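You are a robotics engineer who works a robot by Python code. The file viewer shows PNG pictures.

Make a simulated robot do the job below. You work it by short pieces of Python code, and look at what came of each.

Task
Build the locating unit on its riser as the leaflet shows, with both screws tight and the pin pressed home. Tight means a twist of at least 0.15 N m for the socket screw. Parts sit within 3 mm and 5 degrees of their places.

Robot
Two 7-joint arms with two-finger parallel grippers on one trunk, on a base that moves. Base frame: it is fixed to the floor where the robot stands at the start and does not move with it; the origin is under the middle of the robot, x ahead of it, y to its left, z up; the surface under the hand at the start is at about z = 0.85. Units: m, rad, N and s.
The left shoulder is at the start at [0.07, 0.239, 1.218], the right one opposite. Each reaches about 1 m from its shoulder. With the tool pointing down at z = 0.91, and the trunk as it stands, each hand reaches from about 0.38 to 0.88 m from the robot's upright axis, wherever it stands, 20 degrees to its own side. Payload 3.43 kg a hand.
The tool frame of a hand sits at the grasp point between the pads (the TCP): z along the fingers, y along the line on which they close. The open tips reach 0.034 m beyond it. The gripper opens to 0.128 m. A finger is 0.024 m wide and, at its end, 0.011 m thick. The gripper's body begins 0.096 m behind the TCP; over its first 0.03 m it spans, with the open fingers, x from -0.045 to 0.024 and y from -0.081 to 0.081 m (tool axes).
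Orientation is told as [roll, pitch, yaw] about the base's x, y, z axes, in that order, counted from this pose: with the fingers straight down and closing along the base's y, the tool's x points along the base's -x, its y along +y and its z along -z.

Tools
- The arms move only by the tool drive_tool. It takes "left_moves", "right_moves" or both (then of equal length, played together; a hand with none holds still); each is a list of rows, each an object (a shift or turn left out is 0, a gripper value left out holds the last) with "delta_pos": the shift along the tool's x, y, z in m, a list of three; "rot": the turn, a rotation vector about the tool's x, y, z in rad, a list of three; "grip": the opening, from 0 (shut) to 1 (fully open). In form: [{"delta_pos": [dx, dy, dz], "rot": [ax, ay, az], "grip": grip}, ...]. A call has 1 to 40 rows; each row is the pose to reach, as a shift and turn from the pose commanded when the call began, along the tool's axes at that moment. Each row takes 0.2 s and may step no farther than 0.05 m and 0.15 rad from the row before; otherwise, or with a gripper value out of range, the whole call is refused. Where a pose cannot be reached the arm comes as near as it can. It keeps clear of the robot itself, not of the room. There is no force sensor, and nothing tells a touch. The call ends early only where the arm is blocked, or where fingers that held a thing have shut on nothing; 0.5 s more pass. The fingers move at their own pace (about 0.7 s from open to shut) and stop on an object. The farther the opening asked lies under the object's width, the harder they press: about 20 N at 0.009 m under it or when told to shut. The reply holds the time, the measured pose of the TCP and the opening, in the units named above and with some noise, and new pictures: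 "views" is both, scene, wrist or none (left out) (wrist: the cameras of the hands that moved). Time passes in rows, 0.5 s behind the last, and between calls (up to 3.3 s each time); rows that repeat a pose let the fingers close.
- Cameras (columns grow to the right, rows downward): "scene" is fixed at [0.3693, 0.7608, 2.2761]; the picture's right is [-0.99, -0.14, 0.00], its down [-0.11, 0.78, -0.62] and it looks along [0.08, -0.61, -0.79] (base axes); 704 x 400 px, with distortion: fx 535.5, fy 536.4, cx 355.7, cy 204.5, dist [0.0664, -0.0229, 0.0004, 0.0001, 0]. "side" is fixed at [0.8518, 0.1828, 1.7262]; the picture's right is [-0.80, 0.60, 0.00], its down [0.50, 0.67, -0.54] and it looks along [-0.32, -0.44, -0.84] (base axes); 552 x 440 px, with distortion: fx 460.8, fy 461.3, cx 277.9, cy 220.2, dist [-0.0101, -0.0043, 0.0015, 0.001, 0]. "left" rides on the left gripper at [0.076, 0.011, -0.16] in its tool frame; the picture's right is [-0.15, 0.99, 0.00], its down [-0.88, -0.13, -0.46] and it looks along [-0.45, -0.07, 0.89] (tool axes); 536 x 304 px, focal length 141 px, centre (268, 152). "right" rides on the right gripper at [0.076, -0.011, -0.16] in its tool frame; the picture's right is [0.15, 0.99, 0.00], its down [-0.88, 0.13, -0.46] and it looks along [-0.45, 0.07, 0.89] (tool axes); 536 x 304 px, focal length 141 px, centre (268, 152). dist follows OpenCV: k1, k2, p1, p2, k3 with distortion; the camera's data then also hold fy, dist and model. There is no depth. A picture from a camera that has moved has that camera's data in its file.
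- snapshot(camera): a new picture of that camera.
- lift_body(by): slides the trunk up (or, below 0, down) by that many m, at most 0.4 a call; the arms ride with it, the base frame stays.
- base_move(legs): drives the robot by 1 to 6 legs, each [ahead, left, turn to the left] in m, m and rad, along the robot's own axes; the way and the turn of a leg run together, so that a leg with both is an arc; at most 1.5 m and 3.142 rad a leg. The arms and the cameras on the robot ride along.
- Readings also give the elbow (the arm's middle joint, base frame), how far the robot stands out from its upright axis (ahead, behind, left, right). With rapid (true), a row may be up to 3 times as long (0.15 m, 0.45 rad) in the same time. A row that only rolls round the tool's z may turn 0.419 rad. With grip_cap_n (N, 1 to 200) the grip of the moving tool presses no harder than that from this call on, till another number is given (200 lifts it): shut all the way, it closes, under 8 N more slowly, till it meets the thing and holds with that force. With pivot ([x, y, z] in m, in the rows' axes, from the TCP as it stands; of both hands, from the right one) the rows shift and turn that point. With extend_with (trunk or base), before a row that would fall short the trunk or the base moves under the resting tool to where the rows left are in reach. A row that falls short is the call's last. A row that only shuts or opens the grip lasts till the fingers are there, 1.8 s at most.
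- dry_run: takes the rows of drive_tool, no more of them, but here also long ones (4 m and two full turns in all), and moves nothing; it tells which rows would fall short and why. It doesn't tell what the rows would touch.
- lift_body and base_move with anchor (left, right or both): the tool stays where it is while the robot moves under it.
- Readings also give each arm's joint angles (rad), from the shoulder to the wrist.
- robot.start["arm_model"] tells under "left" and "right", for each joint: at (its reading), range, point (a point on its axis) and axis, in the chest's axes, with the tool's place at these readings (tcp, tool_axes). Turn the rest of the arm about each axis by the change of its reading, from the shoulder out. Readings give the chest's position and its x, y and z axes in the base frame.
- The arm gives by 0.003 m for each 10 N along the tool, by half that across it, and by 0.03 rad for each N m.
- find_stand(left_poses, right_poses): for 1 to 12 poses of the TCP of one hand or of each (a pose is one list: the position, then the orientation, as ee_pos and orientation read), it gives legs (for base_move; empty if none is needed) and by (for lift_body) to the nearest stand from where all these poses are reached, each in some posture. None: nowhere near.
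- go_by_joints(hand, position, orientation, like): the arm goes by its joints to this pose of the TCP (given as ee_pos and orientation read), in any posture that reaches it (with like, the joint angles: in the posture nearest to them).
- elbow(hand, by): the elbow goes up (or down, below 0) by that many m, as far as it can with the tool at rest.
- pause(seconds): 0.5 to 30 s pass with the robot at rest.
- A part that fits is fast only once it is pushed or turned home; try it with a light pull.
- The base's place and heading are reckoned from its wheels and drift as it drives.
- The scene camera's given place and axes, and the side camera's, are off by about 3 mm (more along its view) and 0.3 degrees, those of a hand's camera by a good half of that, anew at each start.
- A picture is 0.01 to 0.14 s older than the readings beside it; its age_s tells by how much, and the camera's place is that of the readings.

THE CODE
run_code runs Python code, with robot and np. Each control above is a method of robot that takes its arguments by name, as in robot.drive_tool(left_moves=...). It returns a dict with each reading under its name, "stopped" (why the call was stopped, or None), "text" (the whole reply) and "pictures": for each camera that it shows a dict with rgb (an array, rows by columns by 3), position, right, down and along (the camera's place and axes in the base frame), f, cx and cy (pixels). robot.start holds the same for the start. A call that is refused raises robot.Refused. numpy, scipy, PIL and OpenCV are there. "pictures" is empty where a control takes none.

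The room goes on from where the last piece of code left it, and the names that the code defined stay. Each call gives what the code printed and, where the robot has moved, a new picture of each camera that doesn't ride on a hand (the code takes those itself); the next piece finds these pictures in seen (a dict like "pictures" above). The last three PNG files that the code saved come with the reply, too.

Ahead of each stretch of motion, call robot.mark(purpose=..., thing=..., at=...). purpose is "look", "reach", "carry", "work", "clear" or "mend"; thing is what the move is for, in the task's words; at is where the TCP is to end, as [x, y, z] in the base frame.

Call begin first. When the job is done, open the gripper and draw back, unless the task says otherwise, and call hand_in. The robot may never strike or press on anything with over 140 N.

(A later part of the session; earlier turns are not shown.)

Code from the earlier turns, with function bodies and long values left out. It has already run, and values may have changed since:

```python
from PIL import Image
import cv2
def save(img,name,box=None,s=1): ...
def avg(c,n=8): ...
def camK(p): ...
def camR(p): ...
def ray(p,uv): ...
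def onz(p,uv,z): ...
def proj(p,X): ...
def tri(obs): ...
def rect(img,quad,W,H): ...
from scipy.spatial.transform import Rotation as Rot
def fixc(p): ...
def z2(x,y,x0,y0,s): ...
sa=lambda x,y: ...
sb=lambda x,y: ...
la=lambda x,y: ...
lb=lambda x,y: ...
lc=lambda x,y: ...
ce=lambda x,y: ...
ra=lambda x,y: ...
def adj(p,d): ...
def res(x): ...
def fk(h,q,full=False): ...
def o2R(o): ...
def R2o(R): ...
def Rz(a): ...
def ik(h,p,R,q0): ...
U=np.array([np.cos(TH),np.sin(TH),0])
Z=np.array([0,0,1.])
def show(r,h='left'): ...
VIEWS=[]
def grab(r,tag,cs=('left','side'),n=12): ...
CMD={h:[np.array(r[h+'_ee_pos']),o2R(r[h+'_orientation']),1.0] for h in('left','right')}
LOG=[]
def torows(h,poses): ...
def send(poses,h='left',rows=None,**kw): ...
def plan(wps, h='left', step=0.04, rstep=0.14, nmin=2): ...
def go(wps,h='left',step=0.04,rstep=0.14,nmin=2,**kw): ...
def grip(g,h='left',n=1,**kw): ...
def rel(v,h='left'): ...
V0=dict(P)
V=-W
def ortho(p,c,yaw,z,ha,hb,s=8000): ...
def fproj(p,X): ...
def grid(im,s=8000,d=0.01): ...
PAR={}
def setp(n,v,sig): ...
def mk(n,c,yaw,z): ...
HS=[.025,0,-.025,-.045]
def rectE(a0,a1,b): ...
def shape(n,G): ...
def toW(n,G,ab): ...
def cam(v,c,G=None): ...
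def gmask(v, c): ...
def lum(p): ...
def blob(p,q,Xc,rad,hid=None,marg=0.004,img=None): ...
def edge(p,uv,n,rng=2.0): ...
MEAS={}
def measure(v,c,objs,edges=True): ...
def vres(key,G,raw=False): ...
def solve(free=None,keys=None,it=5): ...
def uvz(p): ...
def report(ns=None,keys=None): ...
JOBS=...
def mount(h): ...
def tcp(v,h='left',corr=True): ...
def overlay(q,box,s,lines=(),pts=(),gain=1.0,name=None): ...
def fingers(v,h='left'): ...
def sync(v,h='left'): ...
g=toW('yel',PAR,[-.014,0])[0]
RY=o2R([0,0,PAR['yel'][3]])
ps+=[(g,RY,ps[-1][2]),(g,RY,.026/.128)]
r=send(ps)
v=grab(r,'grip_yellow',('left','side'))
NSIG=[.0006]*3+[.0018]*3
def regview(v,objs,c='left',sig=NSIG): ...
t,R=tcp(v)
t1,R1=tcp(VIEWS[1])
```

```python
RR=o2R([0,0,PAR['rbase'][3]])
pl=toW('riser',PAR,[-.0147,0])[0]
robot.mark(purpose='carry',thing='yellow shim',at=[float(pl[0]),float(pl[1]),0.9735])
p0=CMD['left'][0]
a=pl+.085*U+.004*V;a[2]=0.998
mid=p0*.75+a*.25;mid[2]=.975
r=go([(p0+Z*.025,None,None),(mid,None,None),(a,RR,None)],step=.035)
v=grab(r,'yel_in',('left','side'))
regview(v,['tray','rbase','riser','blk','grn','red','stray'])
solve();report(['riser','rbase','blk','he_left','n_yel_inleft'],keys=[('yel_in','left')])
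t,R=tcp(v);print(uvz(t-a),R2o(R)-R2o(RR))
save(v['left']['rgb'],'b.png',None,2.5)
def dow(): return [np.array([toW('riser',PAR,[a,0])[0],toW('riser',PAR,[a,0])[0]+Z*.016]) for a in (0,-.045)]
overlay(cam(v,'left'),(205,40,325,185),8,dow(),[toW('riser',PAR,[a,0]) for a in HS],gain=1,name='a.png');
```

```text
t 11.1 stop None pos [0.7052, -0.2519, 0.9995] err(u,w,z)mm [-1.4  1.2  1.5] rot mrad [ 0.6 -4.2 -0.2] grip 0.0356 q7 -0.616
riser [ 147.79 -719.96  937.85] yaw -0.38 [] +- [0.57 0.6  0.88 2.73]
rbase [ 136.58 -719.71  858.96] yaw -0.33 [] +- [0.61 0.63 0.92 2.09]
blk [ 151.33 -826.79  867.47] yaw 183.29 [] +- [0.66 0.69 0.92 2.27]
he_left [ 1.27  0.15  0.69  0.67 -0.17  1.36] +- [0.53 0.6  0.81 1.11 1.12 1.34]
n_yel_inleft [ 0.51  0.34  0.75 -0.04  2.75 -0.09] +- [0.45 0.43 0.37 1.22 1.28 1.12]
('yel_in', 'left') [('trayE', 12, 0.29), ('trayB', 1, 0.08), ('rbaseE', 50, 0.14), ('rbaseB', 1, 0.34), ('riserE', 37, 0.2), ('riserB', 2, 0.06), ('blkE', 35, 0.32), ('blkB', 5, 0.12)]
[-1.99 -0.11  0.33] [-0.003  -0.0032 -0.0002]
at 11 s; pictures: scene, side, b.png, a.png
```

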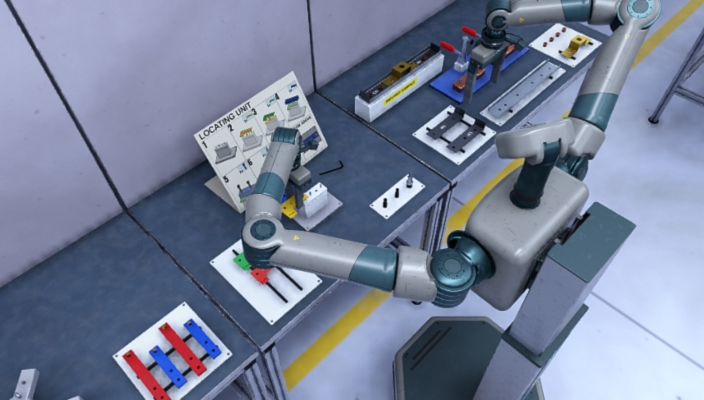

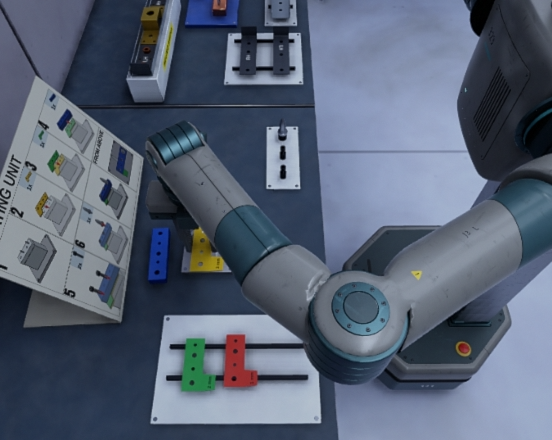

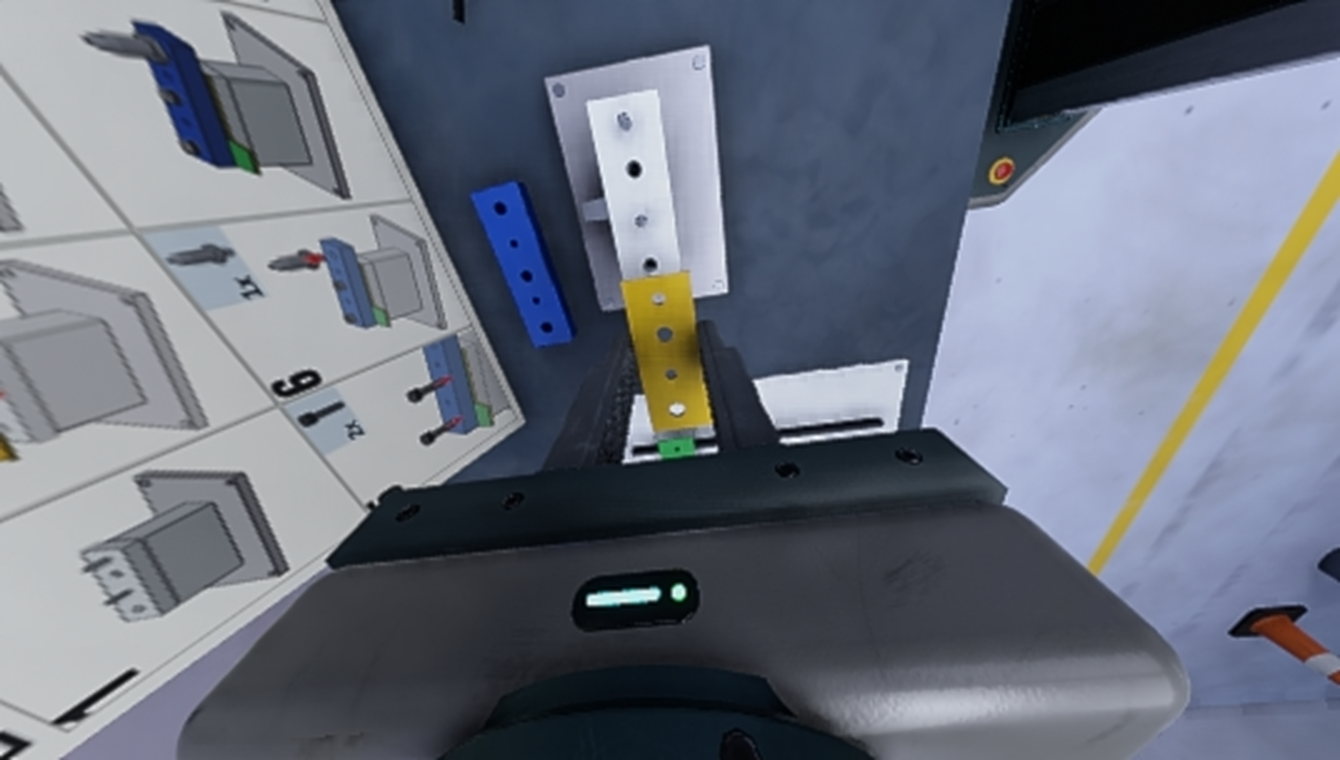

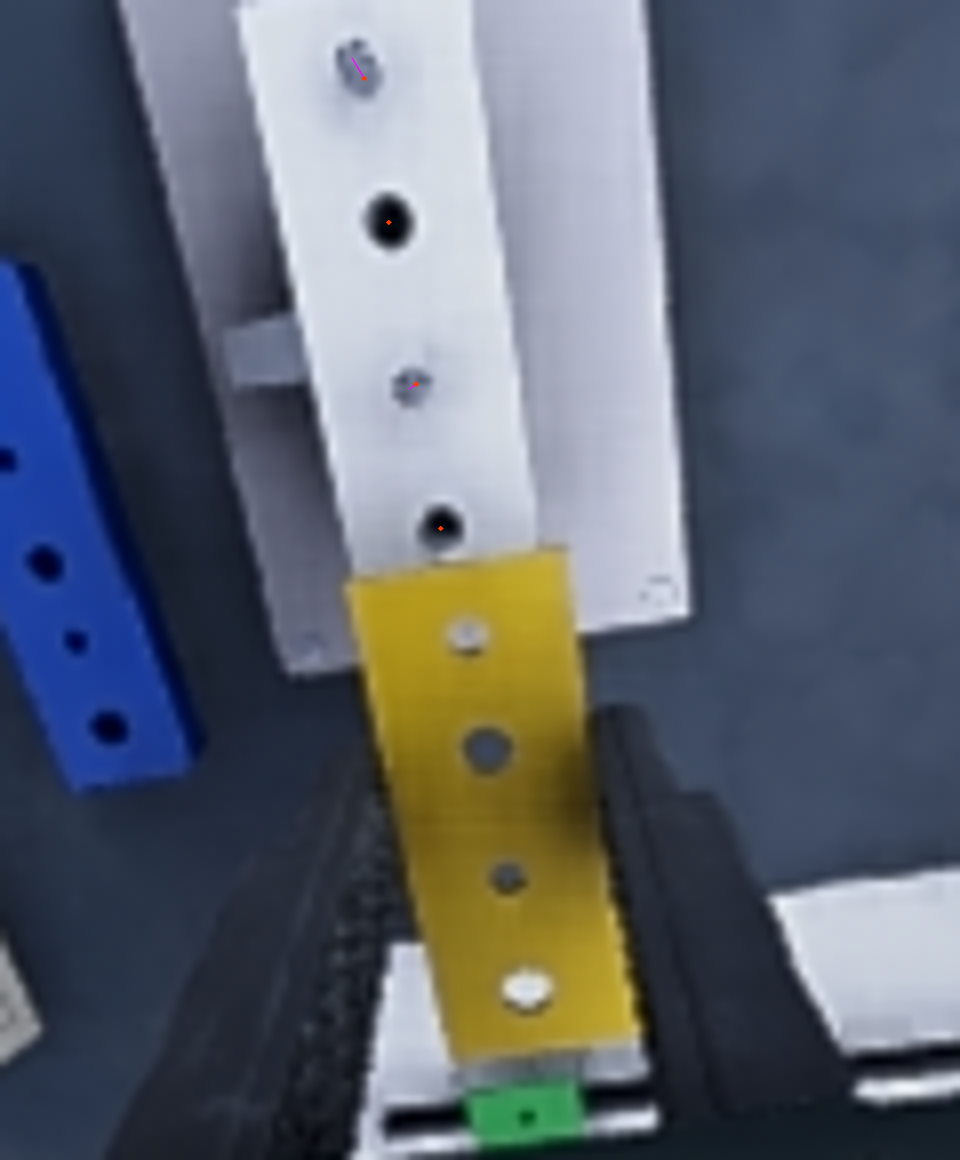

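```python
def inhand(v,n,h='left'):
    t,R=tcp(v,h);o=PAR[n];Ro=Rz(o[3]) if len(o)==4 else Rz(o[3])@Rot.from_rotvec([o[4],o[5],0]).as_matrix()
    return R.T@(o[:3]-t),R.T@Ro
def toolfor(ih,pos,yaw):
    R=Rz(yaw)@ih[1].T;return np.array(pos)-R@ih[0],R
def RYAW(): return (PAR['riser'][3]+PAR['rbase'][3])/2
def onriser(z): return np.r_[PAR['riser'][:2],z]
def holeerr(v,ih):
    t,R=tcp(v)
    for a in(0,-.045): print('hole-dowel (u,v,z above riser)',uvz(t+R@(ih[0]+ih[1]@[a,0,0])-toW('riser',PAR,[a,0])[0]))
IH=inhand(VIEWS[2],'yel@g');print(IH[0])
sync(v)
p,R=toolfor(IH,onriser(PAR['riser'][2]+.024),RYAW())
r=go([(p+Z*.008+U*.012,R,None),(p,R,None)],step=.025)
v=grab(r,'yel_hover',('left','side','scene'))
regview(v,['tray','rbase','blk','stray'])
report([],keys=[('yel_hover','left')]);holeerr(v,IH)
t,R_=tcp(v);print(uvz(t-p),R2o(R_)-R2o(R))
save(v['left']['rgb'],'b.png',None,2.5)
overlay(cam(v,'left'),(215,85,325,185),10,dow(),[toW('riser',PAR,[a,0]) for a in HS],gain=1,name='a.png')
overlay(cam(v,'side'),(170,170,250,260),10,dow(),gain=1.3,name='c.png');
```

```text
[-0.0149 -0.0003  0.0268]
sync [-1.99 -0.11  0.33] [ 0.7 -4.3 -0.3]
t 12.5 stop None pos [0.6582, -0.3206, 0.9872] err(u,w,z)mm [ 0.4  0.5 -1.4] rot mrad [ 1.  -1.6  0.3] grip 0.0356 q7 -0.503
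tray [ 407.52 -651.26  851.03] yaw -0.32 [] +- [0.61 0.69 0.89 1.54]
tray_d [100.35 150.41  92.29 142.34] +- [0.12 0.17 0.21 0.26]
stray [-101.83 -558.31  852.74] yaw -0.34 [] +- [0.67 0.62 1.01 2.01]
stray_d [100.47  40.5   91.98  32.01] +- [0.2  0.11 0.29 0.24]
riser [ 147.79 -719.96  937.85] yaw -0.38 [] +- [0.57 0.6  0.88 2.73]
riser_d [-57.1   40.14  18.3 ] +- [0.17 0.42 0.09]
rbase [ 136.58 -719.71  858.96] yaw -0.33 [] +- [0.61 0.63 0.92 2.09]
rbase_d [80.1  55.19 72.03 46.79] +- [0.14 0.11 0.25 0.26]
yel [ 413.74 -571.6   864.65] yaw -0.37 [] +- [0.6  0.64 0.87 2.47]
grn [ 415.34 -732.39  863.56] yaw -0.22 [] +- [0.61 0.73 0.87 2.43]
red [ 408.29 -656.3   862.78] yaw -0.31 [] +- [0.59 0.68 0.87 2.84]
shim_d [-56.5  39.5  18. ] +- [3. 3. 3.]
blk [ 151.33 -826.79  867.47] yaw 183.29 [] +- [0.66 0.69 0.92 2.27]
blk_d [-85.38  38.95  18.   -68.95] +- [0.21 0.27 0.11 0.16]
he_left [ 1.27  0.15  0.69  0.67 -0.17  1.36] +- [0.53 0.6  0.81 1.11 1.12 1.34]
he_right [ 0.61  0.81  1.69  0.84 -0.78 -0.3 ] +- [0.85 0.94 1.1  1.72 1.51 1.55]
c_side [ 0.27 -0.31  3.74 -3.13  4.55 -0.65] +- [1.2  1.15 1.02 1.12 1.29 1.48]
c_scene [-1.46  0.33  0.09  3.12 -0.98 -5.62] +- [1.64 1.7  1.57 1.02 1.09 1.47]
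odo [ 0.19 -1.31 -7.35] +- [0.91 1.13 1.44]
n_startleft [-0.12  0.25 -0.46  1.6   0.29 -0.66] +- [0.55 0.55 0.45 1.22 1.24 1.37]
n_startright [ 0.28 -0.84  1.29  0.84  0.87 -0.71] +- [0.57 0.56 0.56 1.53 1.52 1.44]
n_standleft [ 0.66 -0.24  0.1  -0.33  0.43 -1.95] +- [0.54 0.54 0.41 1.21 1.22 0.95]
n_standright [1.4  0.61 0.47 0.65 0.68 0.97] +- [0.56 0.56 0.57 1.44 1.38 1.4 ]
n_above_yellowleft [-0.17 -0.19  0.18 -1.51  1.38 -1.06] +- [0.42 0.41 0.36 1.19 1.26 0.98]
yel@g [ 413.52 -571.43  865.04] yaw -0.34 [] +- [0.61 0.65 0.8  3.23]
n_grip_yellowleft [ 0.67  0.56  0.9  -1.31  0.71 -1.26] +- [0.41 0.42 0.36 1.35 1.29 1.1 ]
n_yel_inleft [ 0.51  0.34  0.75 -0.04  2.75 -0.09] +- [0.45 0.43 0.37 1.22 1.28 1.12]
n_yel_hoverleft [-1.14  0.25 -0.46  0.8   0.95 -2.98] +- [0.4  0.39 0.27 1.36 1.2  0.69]
('yel_hover', 'left') [('rbaseE', 33, 0.43), ('rbaseB', 1, 0.18), ('blkE', 21, 0.21), ('blkB', 3, 0.04), ('strayE', 16, 0.42)]
hole-dowel (u,v,z above riser) [ 0.46  0.35 23.34]
hole-dowel (u,v,z above riser) [ 0.46  0.39 23.23]
[ 0.4   0.36 -0.7 ] [ 0.0005 -0.0023 -0.0014]
at 12 s; pictures: scene, side, b.png, a.png, c.png
```

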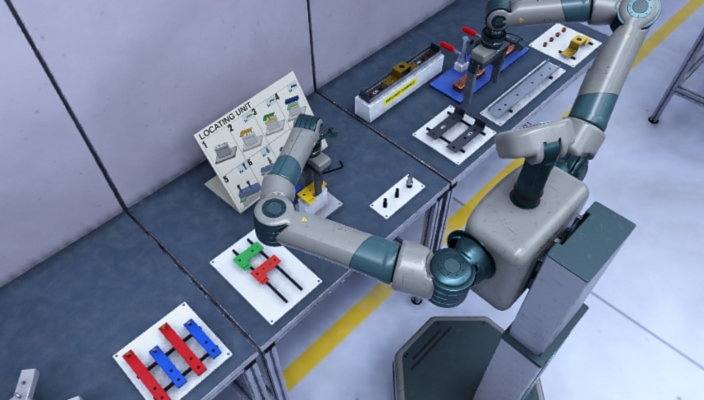

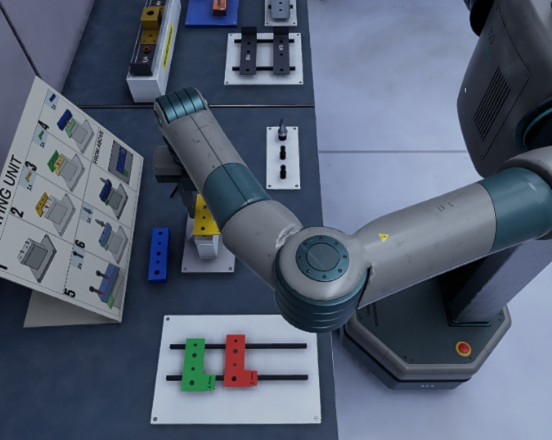

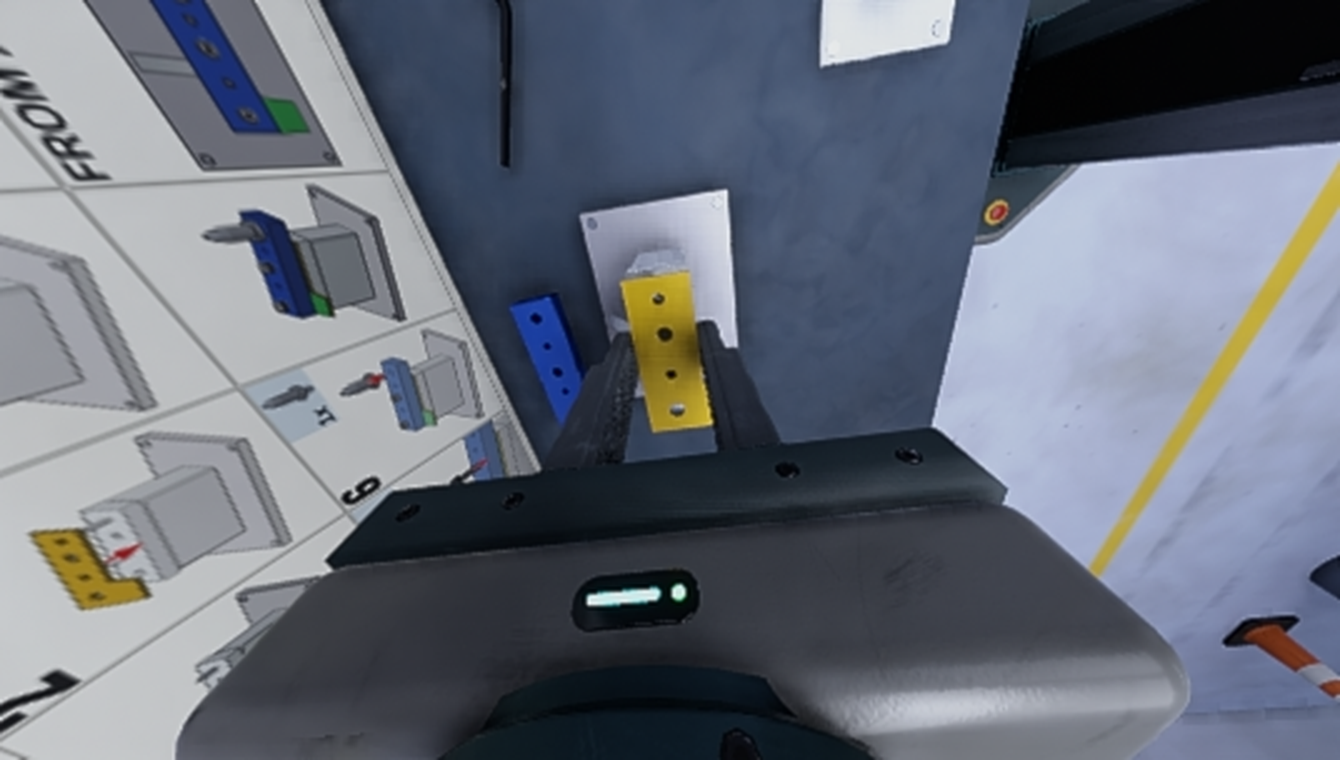

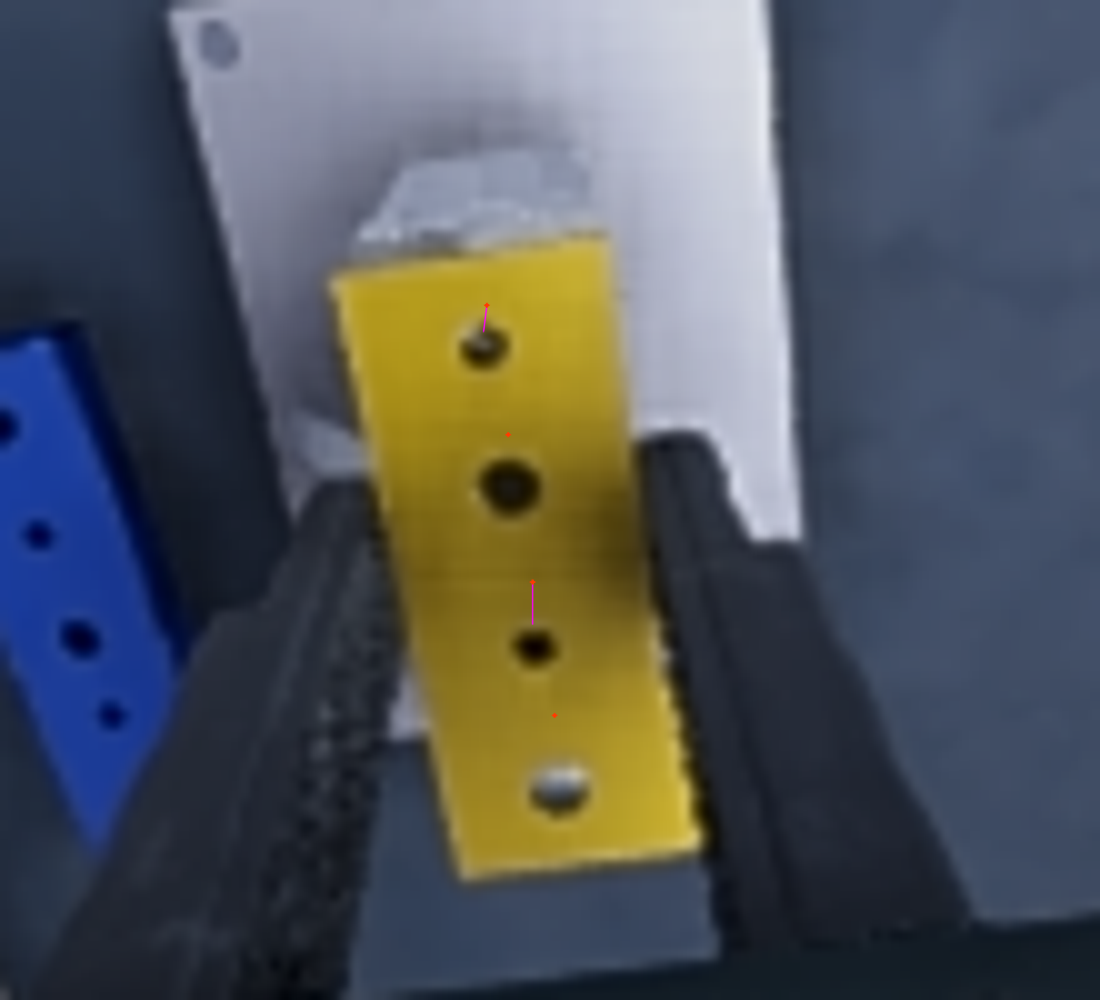

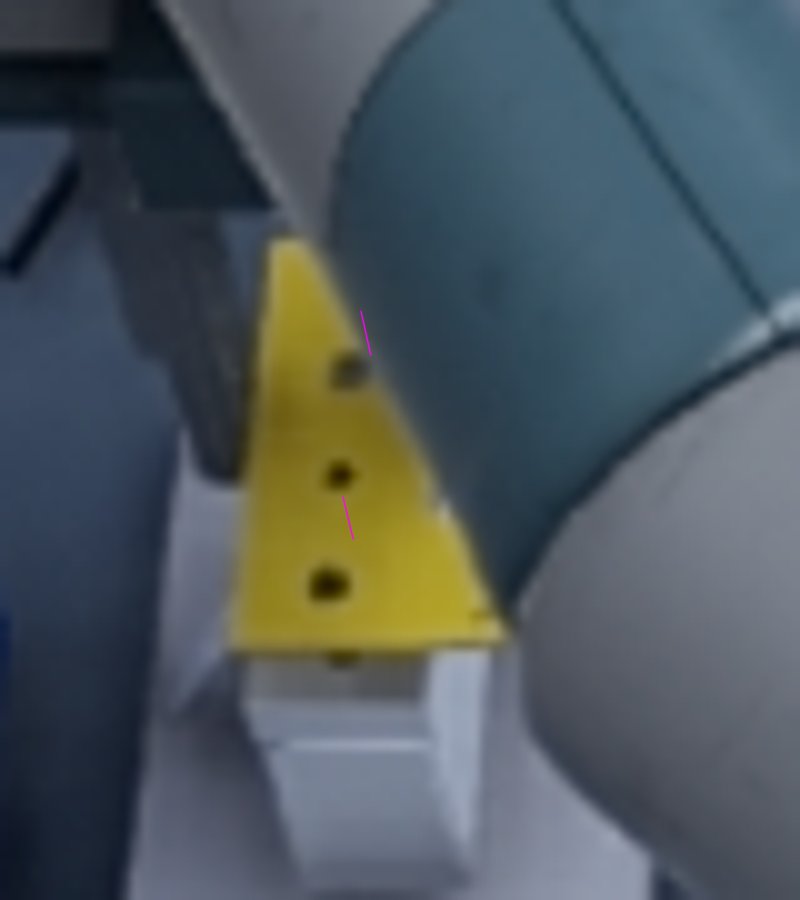

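```python
solve();measure(v,'left',['rbase','blk','stray']);solve(it=2)
report(['riser','rbase','stray','he_left','n_yel_hoverleft'],keys=[('yel_hover','left')]);IH=inhand(VIEWS[2],'yel@g');holeerr(v,IH)
print([ (n,np.round(e,2)) for n,e in vres(('yel_hover','left'),PAR,True)])
t,R_=tcp(v);q=cam(v,'side')
for a in (.025,0):
    Xh=t+R_@(IH[0]+IH[1]@[a,0,0]);o=blob(v['side'],q,Xh,.004 if a else .0028);print(uvz(onz(q,o[0],Xh[2])-Xh),o[1])
for key in [('grip_yellow','left'),('yel_in','left')]:
    for n,el,bl in MEAS[key][2]:
        if len(bl):print(n,bl[:,0],bl[:,4]*2000)
```

```text
riser [ 148.17 -720.05  937.8 ] yaw -0.34 [] +- [0.54 0.58 0.87 2.7 ]
rbase [ 137.11 -719.81  859.02] yaw -0.27 [] +- [0.57 0.59 0.91 1.93]
stray [-101.82 -558.63  852.54] yaw -0.29 [] +- [0.64 0.6  0.98 1.91]
he_left [1.5  0.2  0.77 0.3  0.19 1.01] +- [0.51 0.59 0.8  1.08 1.06 1.3 ]
n_yel_hoverleft [-0.79  0.11 -0.43  0.54  0.8  -1.71] +- [0.47 0.46 0.38 1.48 1.38 1.11]
('yel_hover', 'left') [('rbaseE', 33, 0.2), ('rbaseB', 1, 0.09), ('blkE', 21, 0.2), ('blkB', 3, 0.04), ('strayE', 16, 0.28)]
hole-dowel (u,v,z above riser) [ 0.35  0.43 23.42]
hole-dowel (u,v,z above riser) [ 0.35  0.42 23.32]
[('rbaseE', array([-0.11,  0.02, -0.08, -0.14, -0.08, -0.05, -0.1 , -0.12,  0.11,
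       -1.48, -0.3 , -0.04, -0.03, -0.2 , -0.09, -0.35, -0.02, -0.06,
       -0.09, -0.22, -0.14, -0.13, -0.2 , -0.13, -0.18, -0.16, -0.17,
       -0.18, -0.17, -0.1 , -0.2 , -0.19, -0.14])), ('rbaseB', array([[ 0.11, -0.01]])), ('blkE', array([-0.2 ,  0.18,  0.28,  0.39,  0.32,  0.2 , -0.05,  0.26, -0.  ,
       -0.  , -0.03, -0.29, -0.19, -0.13, -0.12, -0.13, -0.1 , -0.08,
       -0.2 , -0.12,  0.05])), ('blkB', array([[ 0.03, -0.02],
       [ 0.05,  0.02],
       [ 0.07, -0.03]])), ('strayE', array([-0.29, -0.37, -0.4 , -0.47, -0.23, -0.23,  0.17, -0.1 , -0.16,
       -0.13, -0.21,  0.12,  0.06,  0.03,  0.03, -0.48]))]
[-0.06 -0.26  0.  ] 0.0038276811183859815
[-0.45 -0.09  0.  ] 0.002810511183154896
tray [0.] [7.4933]
grn [0. 1. 2. 3.] [8.7672 5.7334 8.2705 5.8211]
red [1. 2. 3.] [5.7441 8.5757 5.9095]
yel@g [0. 1. 2. 3.] [8.4877 5.734  8.3305 5.4769]
tray [1.] [7.7185]
rbase [0.] [7.9678]
riser [0. 1.] [7.3926 7.3806]
blk [0. 1. 2. 3. 4.] [8.4959 5.8151 8.6344 5.8068 9.434 ]
at 12 s; pictures: none, as the robot has not moved
```

```python
p=CMD['left'][0]-.0002*U-.0003*V
r=go([(p-Z*.003,None,None),(p-Z*.015,None,None)],step=.004)
v=grab(r,'yel_down',('left','side'))
regview(v,['rbase','blk','stray']);holeerr(v,IH)
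overlay(cam(v,'left'),(215,85,325,185),10,[],[],gain=1.3,name='a.png')
overlay(cam(v,'side'),(170,170,250,260),10,[],gain=1.3,name='c.png');
```

```text
t 13.9 stop None pos [0.6582, -0.3206, 0.9728] err(u,w,z)mm [ 0.6  0.2 -0.8] rot mrad [-0.4 -1.8  0.3] grip 0.0356 q7 -0.501
hole-dowel (u,v,z above riser) [-0.26  0.22  9.22]
hole-dowel (u,v,z above riser) [-0.26  0.25  9.14]
at 14 s; pictures: scene, side, a.png, c.png
```

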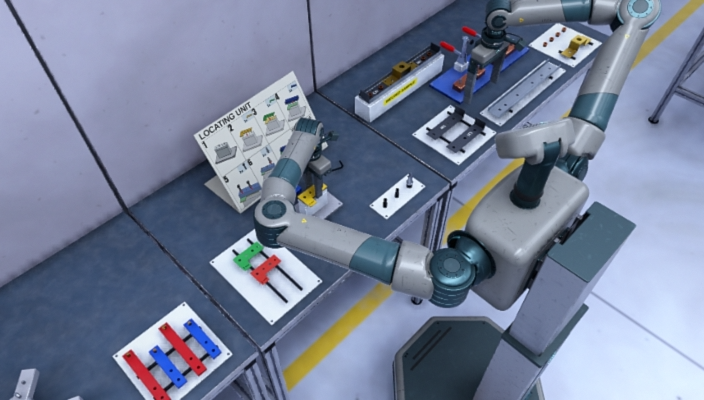

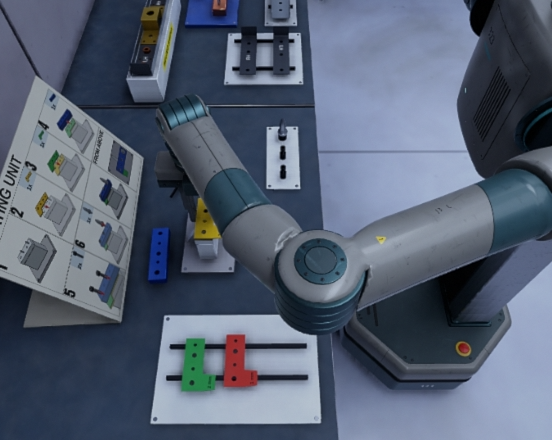

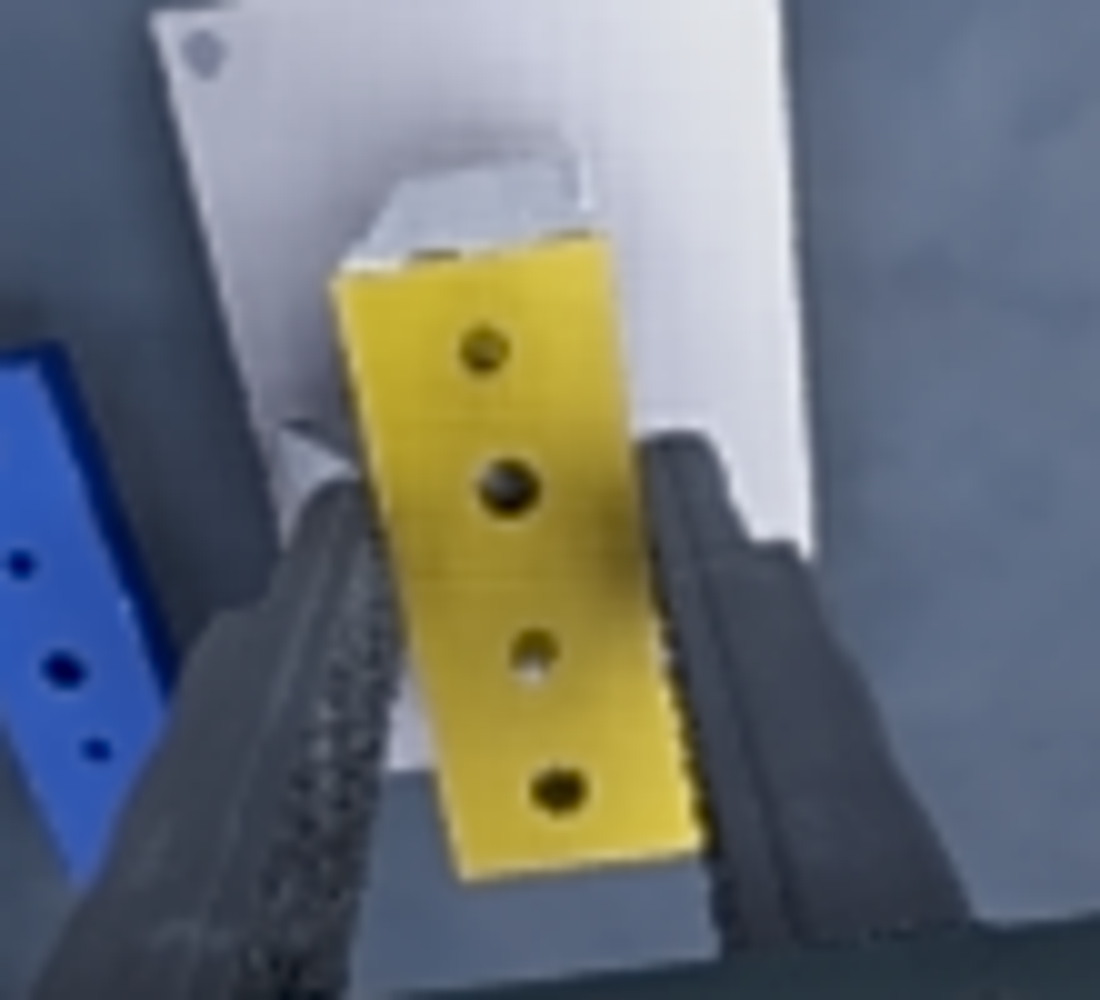

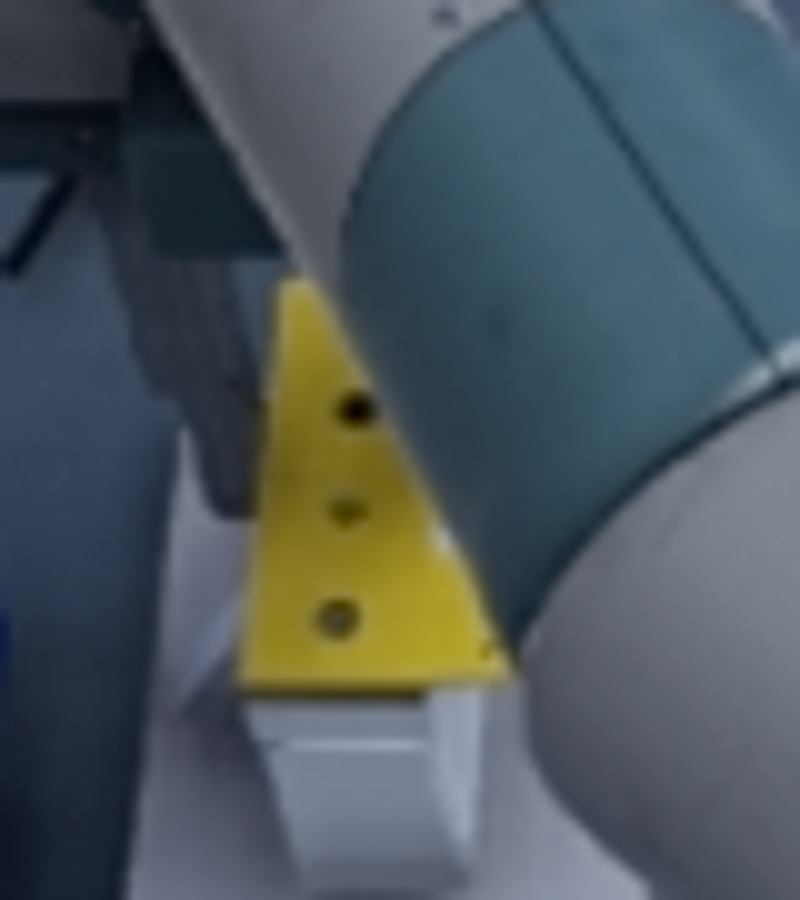

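```python
sync(v)
p=CMD['left'][0]-Z*.0013;R=CMD['left'][1];OP=.056/.128
robot.mark(purpose='clear',thing='yellow shim',at=(p+Z*.035).tolist())
r=send([(p,R,CMD['left'][2]),(p,R,OP),(p+Z*.012,R,OP),(p+Z*.035,R,OP)])
v=grab(r,'yel_rel',('left','side'))
overlay(cam(v,'left'),(215,85,325,185),8,[],[],gain=1.3,name='a.png')
g=toW('grn',PAR,[-.0147,0])[0];g[2]=0.8915;RG=o2R([0,0,PAR['grn'][3]])
robot.mark(purpose='reach',thing='green shim',at=g.tolist())
p0=CMD['left'][0]
r=go([(p0+.12*U,None,None),(g+Z*.05-.015*U,RG,None),(g+Z*.022,RG,None)])
v=grab(r,'above_green',('left','side','scene'))
regview(v,['tray','grn','red']);solve(it=3)
t,R_=tcp(v);print(uvz(t-CMD['left'][0]),R2o(R_)-R2o(RG));report(['grn','he_left'],keys=[('above_green','left')])
overlay(cam(v,'side'),(170,170,250,260),10,[],gain=1.3,name='b.png');overlay(cam(v,'scene'),(285,170,345,230),12,[],gain=1.,name='c.png');
```

```text
sync [0.09 0.19 0.13] [ 0.7 -2.  -0.8]
t 15.6 stop None pos [0.6577, -0.3188, 1.0087] err(u,w,z)mm [ 1.6 -1.1  1.3] rot mrad [-1.2  0.2  1.1] grip 0.0556 q7 -0.506
t 18.5 stop None pos [0.8282, -0.111, 0.9139] err(u,w,z)mm [ 1.7 -0.1  0.4] rot mrad [-4.2  4.4 -5.5] grip 0.0556 q7 -1.028
[ 1.03  0.25 -0.65] [ 0.0016  0.0069 -0.0036]
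grn [ 416.02 -732.06  863.62] yaw -0.2 [] +- [0.55 0.64 0.86 2.1 ]
he_left [1.62 0.15 0.85 0.16 0.6  0.7 ] +- [0.5  0.58 0.8  1.   0.96 1.23]
('above_green', 'left') [('trayE', 34, 0.07), ('trayB', 1, 0.19), ('grnB', 4, 0.07), ('redB', 3, 0.05)]
at 19 s; pictures: scene, side, a.png, b.png, c.png
```

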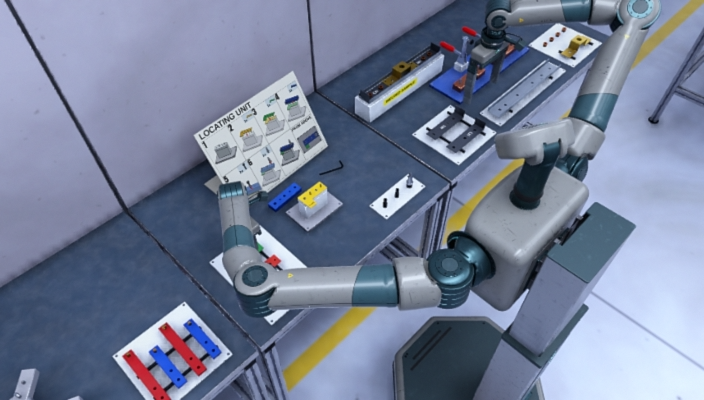

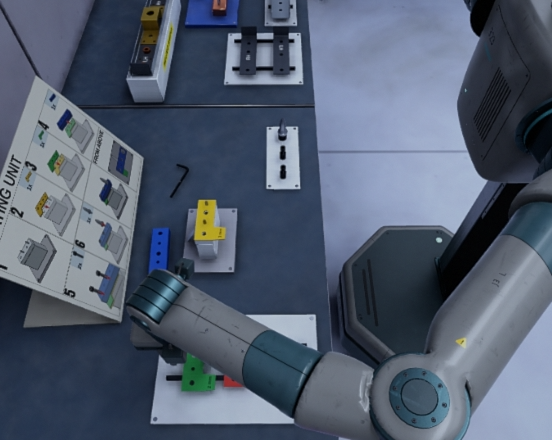

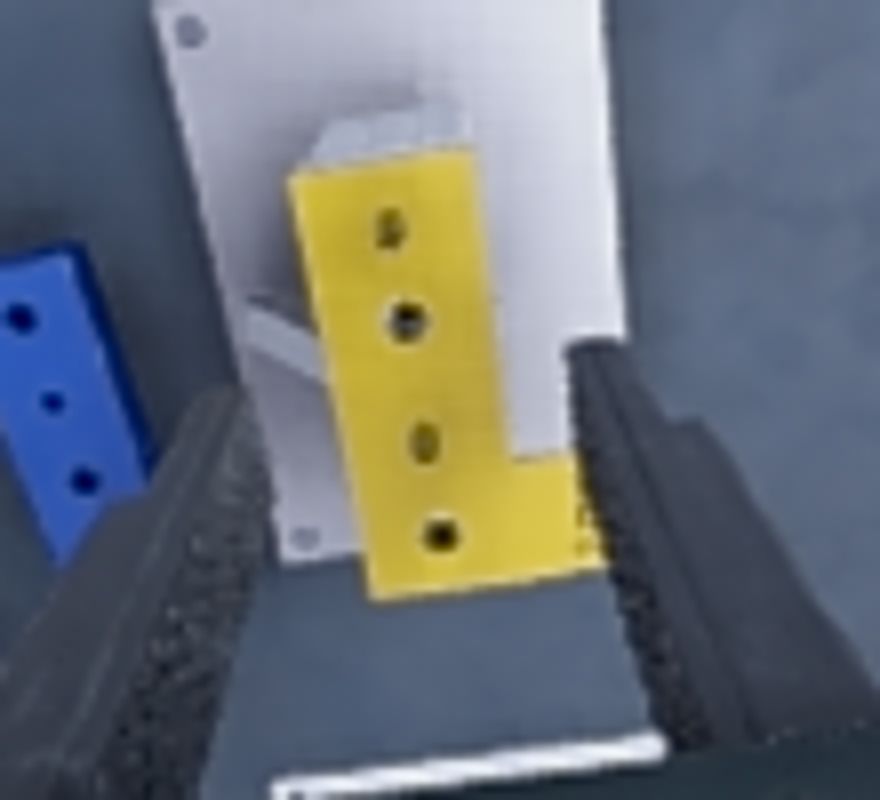

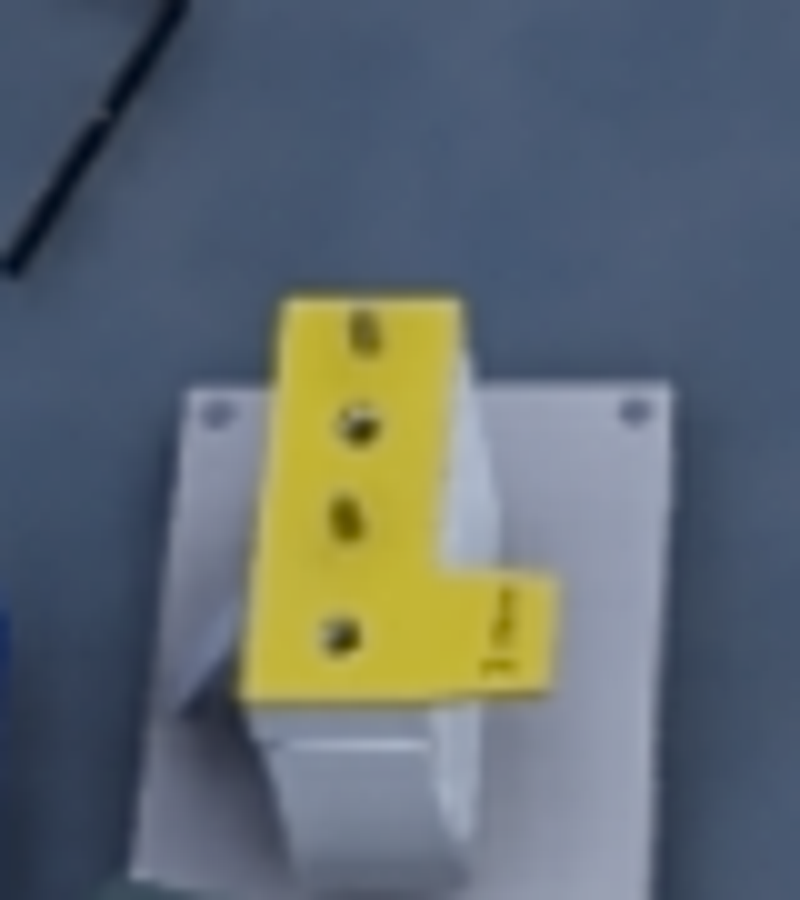

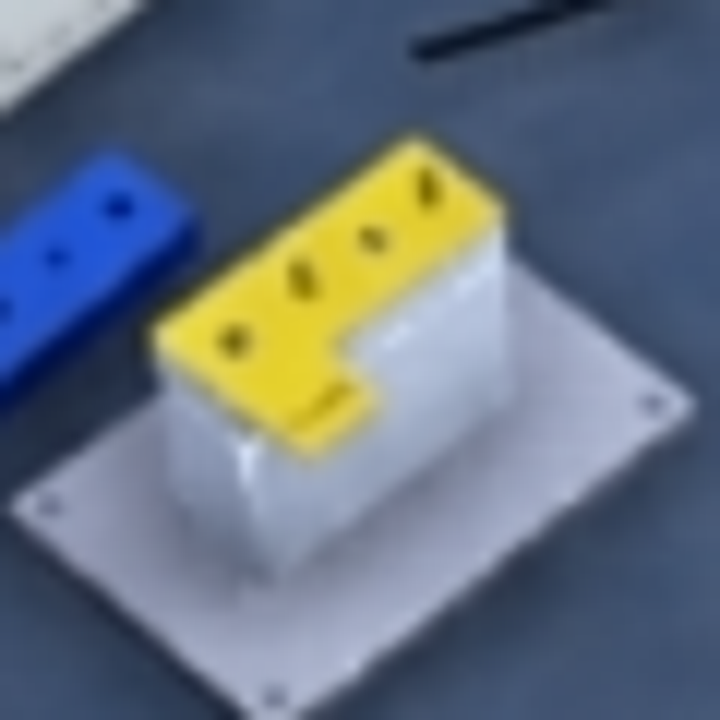

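```python
sync(v)
g=toW('grn',PAR,[-.014,0])[0];g[2]=0.8922;RG=o2R([0,0,PAR['grn'][3]])
ps=plan([(g,RG,None)],step=.012)
ps+=[(g,RG,ps[-1][2]),(g,RG,.026/.128)]
r=send(ps)
v=grab(r,'grip_green',('left','side'));VG=v
setp('grn@g',PAR['grn'],[.003,.003,.0004,.03])
regview(v,['tray','red','grn@g']);solve(it=3)
IH=inhand(VG,'grn@g');print(IH[0]);report(['grn','grn@g'],keys=[('grip_green','left')])
overlay(cam(v,'left'),(205,95,335,195),9,fingers(v),[toW('grn@g',PAR,[a,0]) for a in HS],gain=1.5,name='a.png');
```

```text
sync [ 1.03  0.25 -0.65] [-4.6  5.4 -3.6]
t 19.8 stop None pos [0.8275, -0.1116, 0.8927] err(u,w,z)mm [-0.2 -0.1  0.5] rot mrad [1.2 1.6 4.9] grip 0.0357 q7 -1.016
[-0.0148 -0.      0.0282]
grn [ 415.99 -732.15  863.71] yaw -0.21 [] +- [0.53 0.61 0.59 2.08]
grn@g [ 416.36 -732.44  863.6 ] yaw -0.26 [] +- [0.54 0.63 0.37 3.25]
('grip_green', 'left') [('trayE', 35, 0.06), ('trayB', 2, 0.09), ('redB', 3, 0.06), ('grn@gB', 4, 0.06)]
at 20 s; pictures: scene, side, a.png
```

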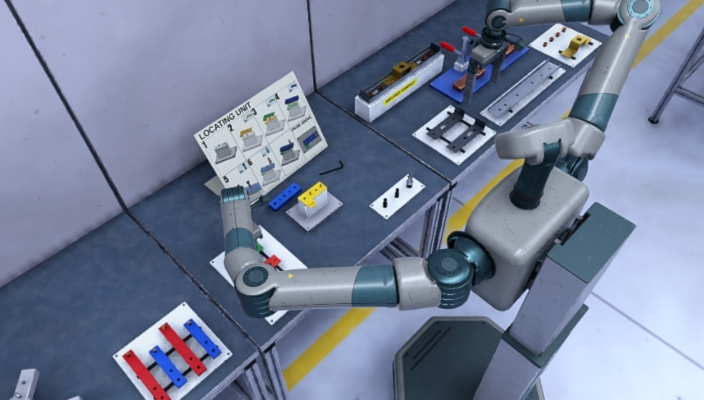

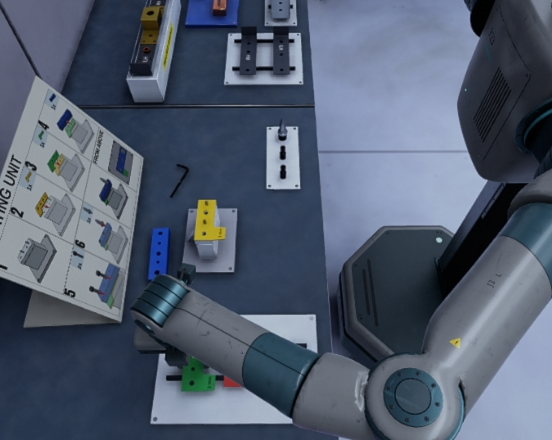

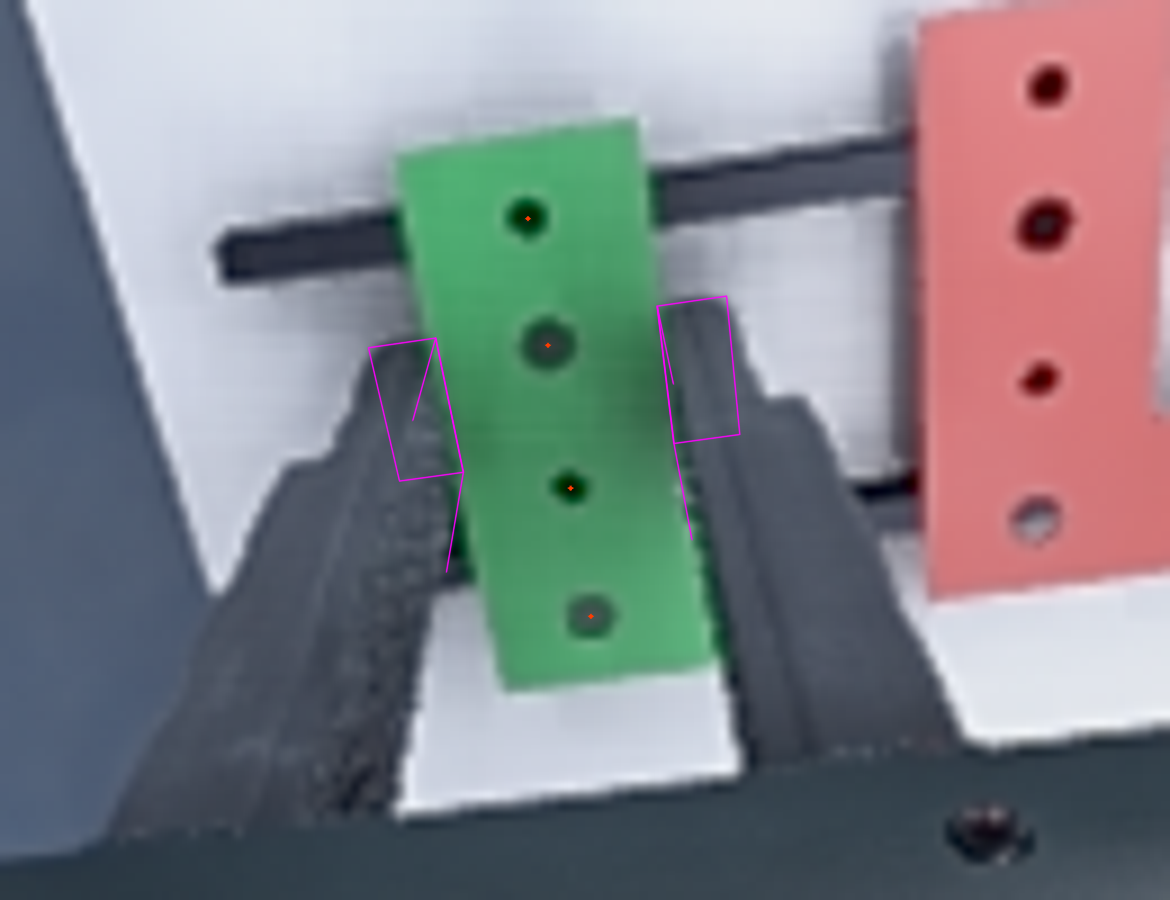

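```python
sync(v)
p,R=toolfor(IH,onriser(PAR['riser'][2]+.023),RYAW())
pc=p+.001*U;Rc=Rot.from_rotvec([-.003,.006,0]).as_matrix()@R
robot.mark(purpose='carry',thing='green shim',at=[float(p[0]),float(p[1]),0.9755])
p0=CMD['left'][0];mid=p0*.8+p*.2;mid[2]=.975
r=go([(p0+Z*.025,None,None),(mid,None,None),(pc+Z*.014+U*.1,Rc,None),(pc+Z*.008+U*.008,Rc,None),(pc,Rc,None)],step=.035)
v=grab(r,'grn_hover',('left','side'))
regview(v,['rbase','blk','stray']);solve(it=3);IH=inhand(VG,'grn@g')
report(['riser'],keys=[('grn_hover','left')]);holeerr(v,IH)
def crosscheck(v,ih,holes):
    t,R_=tcp(v)
    for c in('side','left'):
        q=cam(v,c)
        for a,rad in holes:
            Xh=t+R_@(ih[0]+ih[1]@[a,0,0]);o=blob(v[c],q,Xh,rad)
            if o: print(c,a,uvz(onz(q,o[0],Xh[2])-Xh))
SH=[(.025,.0042),(0,.0028),(-.025,.0042),(-.045,.0028)]
crosscheck(v,IH,SH)
overlay(cam(v,'left'),(215,85,325,185),9,dow(),[toW('riser',PAR,[a,0]) for a in HS],gain=1.2,name='a.png')
overlay(cam(v,'side'),(170,170,250,260),9,dow(),gain=1.3,name='c.png');
```

```text
sync [-0.55 -0.45 -0.42] [ 1.5 -0.9  5.1]
t 23.2 stop None pos [0.6597, -0.318, 0.9891] err(u,w,z)mm [ 1.6 -0.5  0.1] rot mrad [0.6 0.5 1. ] grip 0.0357 q7 -0.506
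riser [ 148.45 -720.07  937.82] yaw -0.33 [] +- [0.5  0.53 0.62 2.62]
('grn_hover', 'left') [('rbaseE', 34, 0.08), ('rbaseB', 1, 0.07), ('blkE', 23, 0.3), ('blkB', 3, 0.05), ('strayE', 16, 0.24)]
hole-dowel (u,v,z above riser) [ 2.13  0.31 23.26]
hole-dowel (u,v,z above riser) [ 2.13  0.26 23.48]
side 0.025 [-0.95 -0.7   0.  ]
side 0 [-1.04 -0.55  0.  ]
side -0.025 [-0.09 -1.04  0.  ]
left 0 [-0.11 -0.04  0.  ]
left -0.025 [-0.04  0.09  0.  ]
left -0.045 [-0.02 -0.15  0.  ]
at 23 s; pictures: scene, side, a.png, c.png
```

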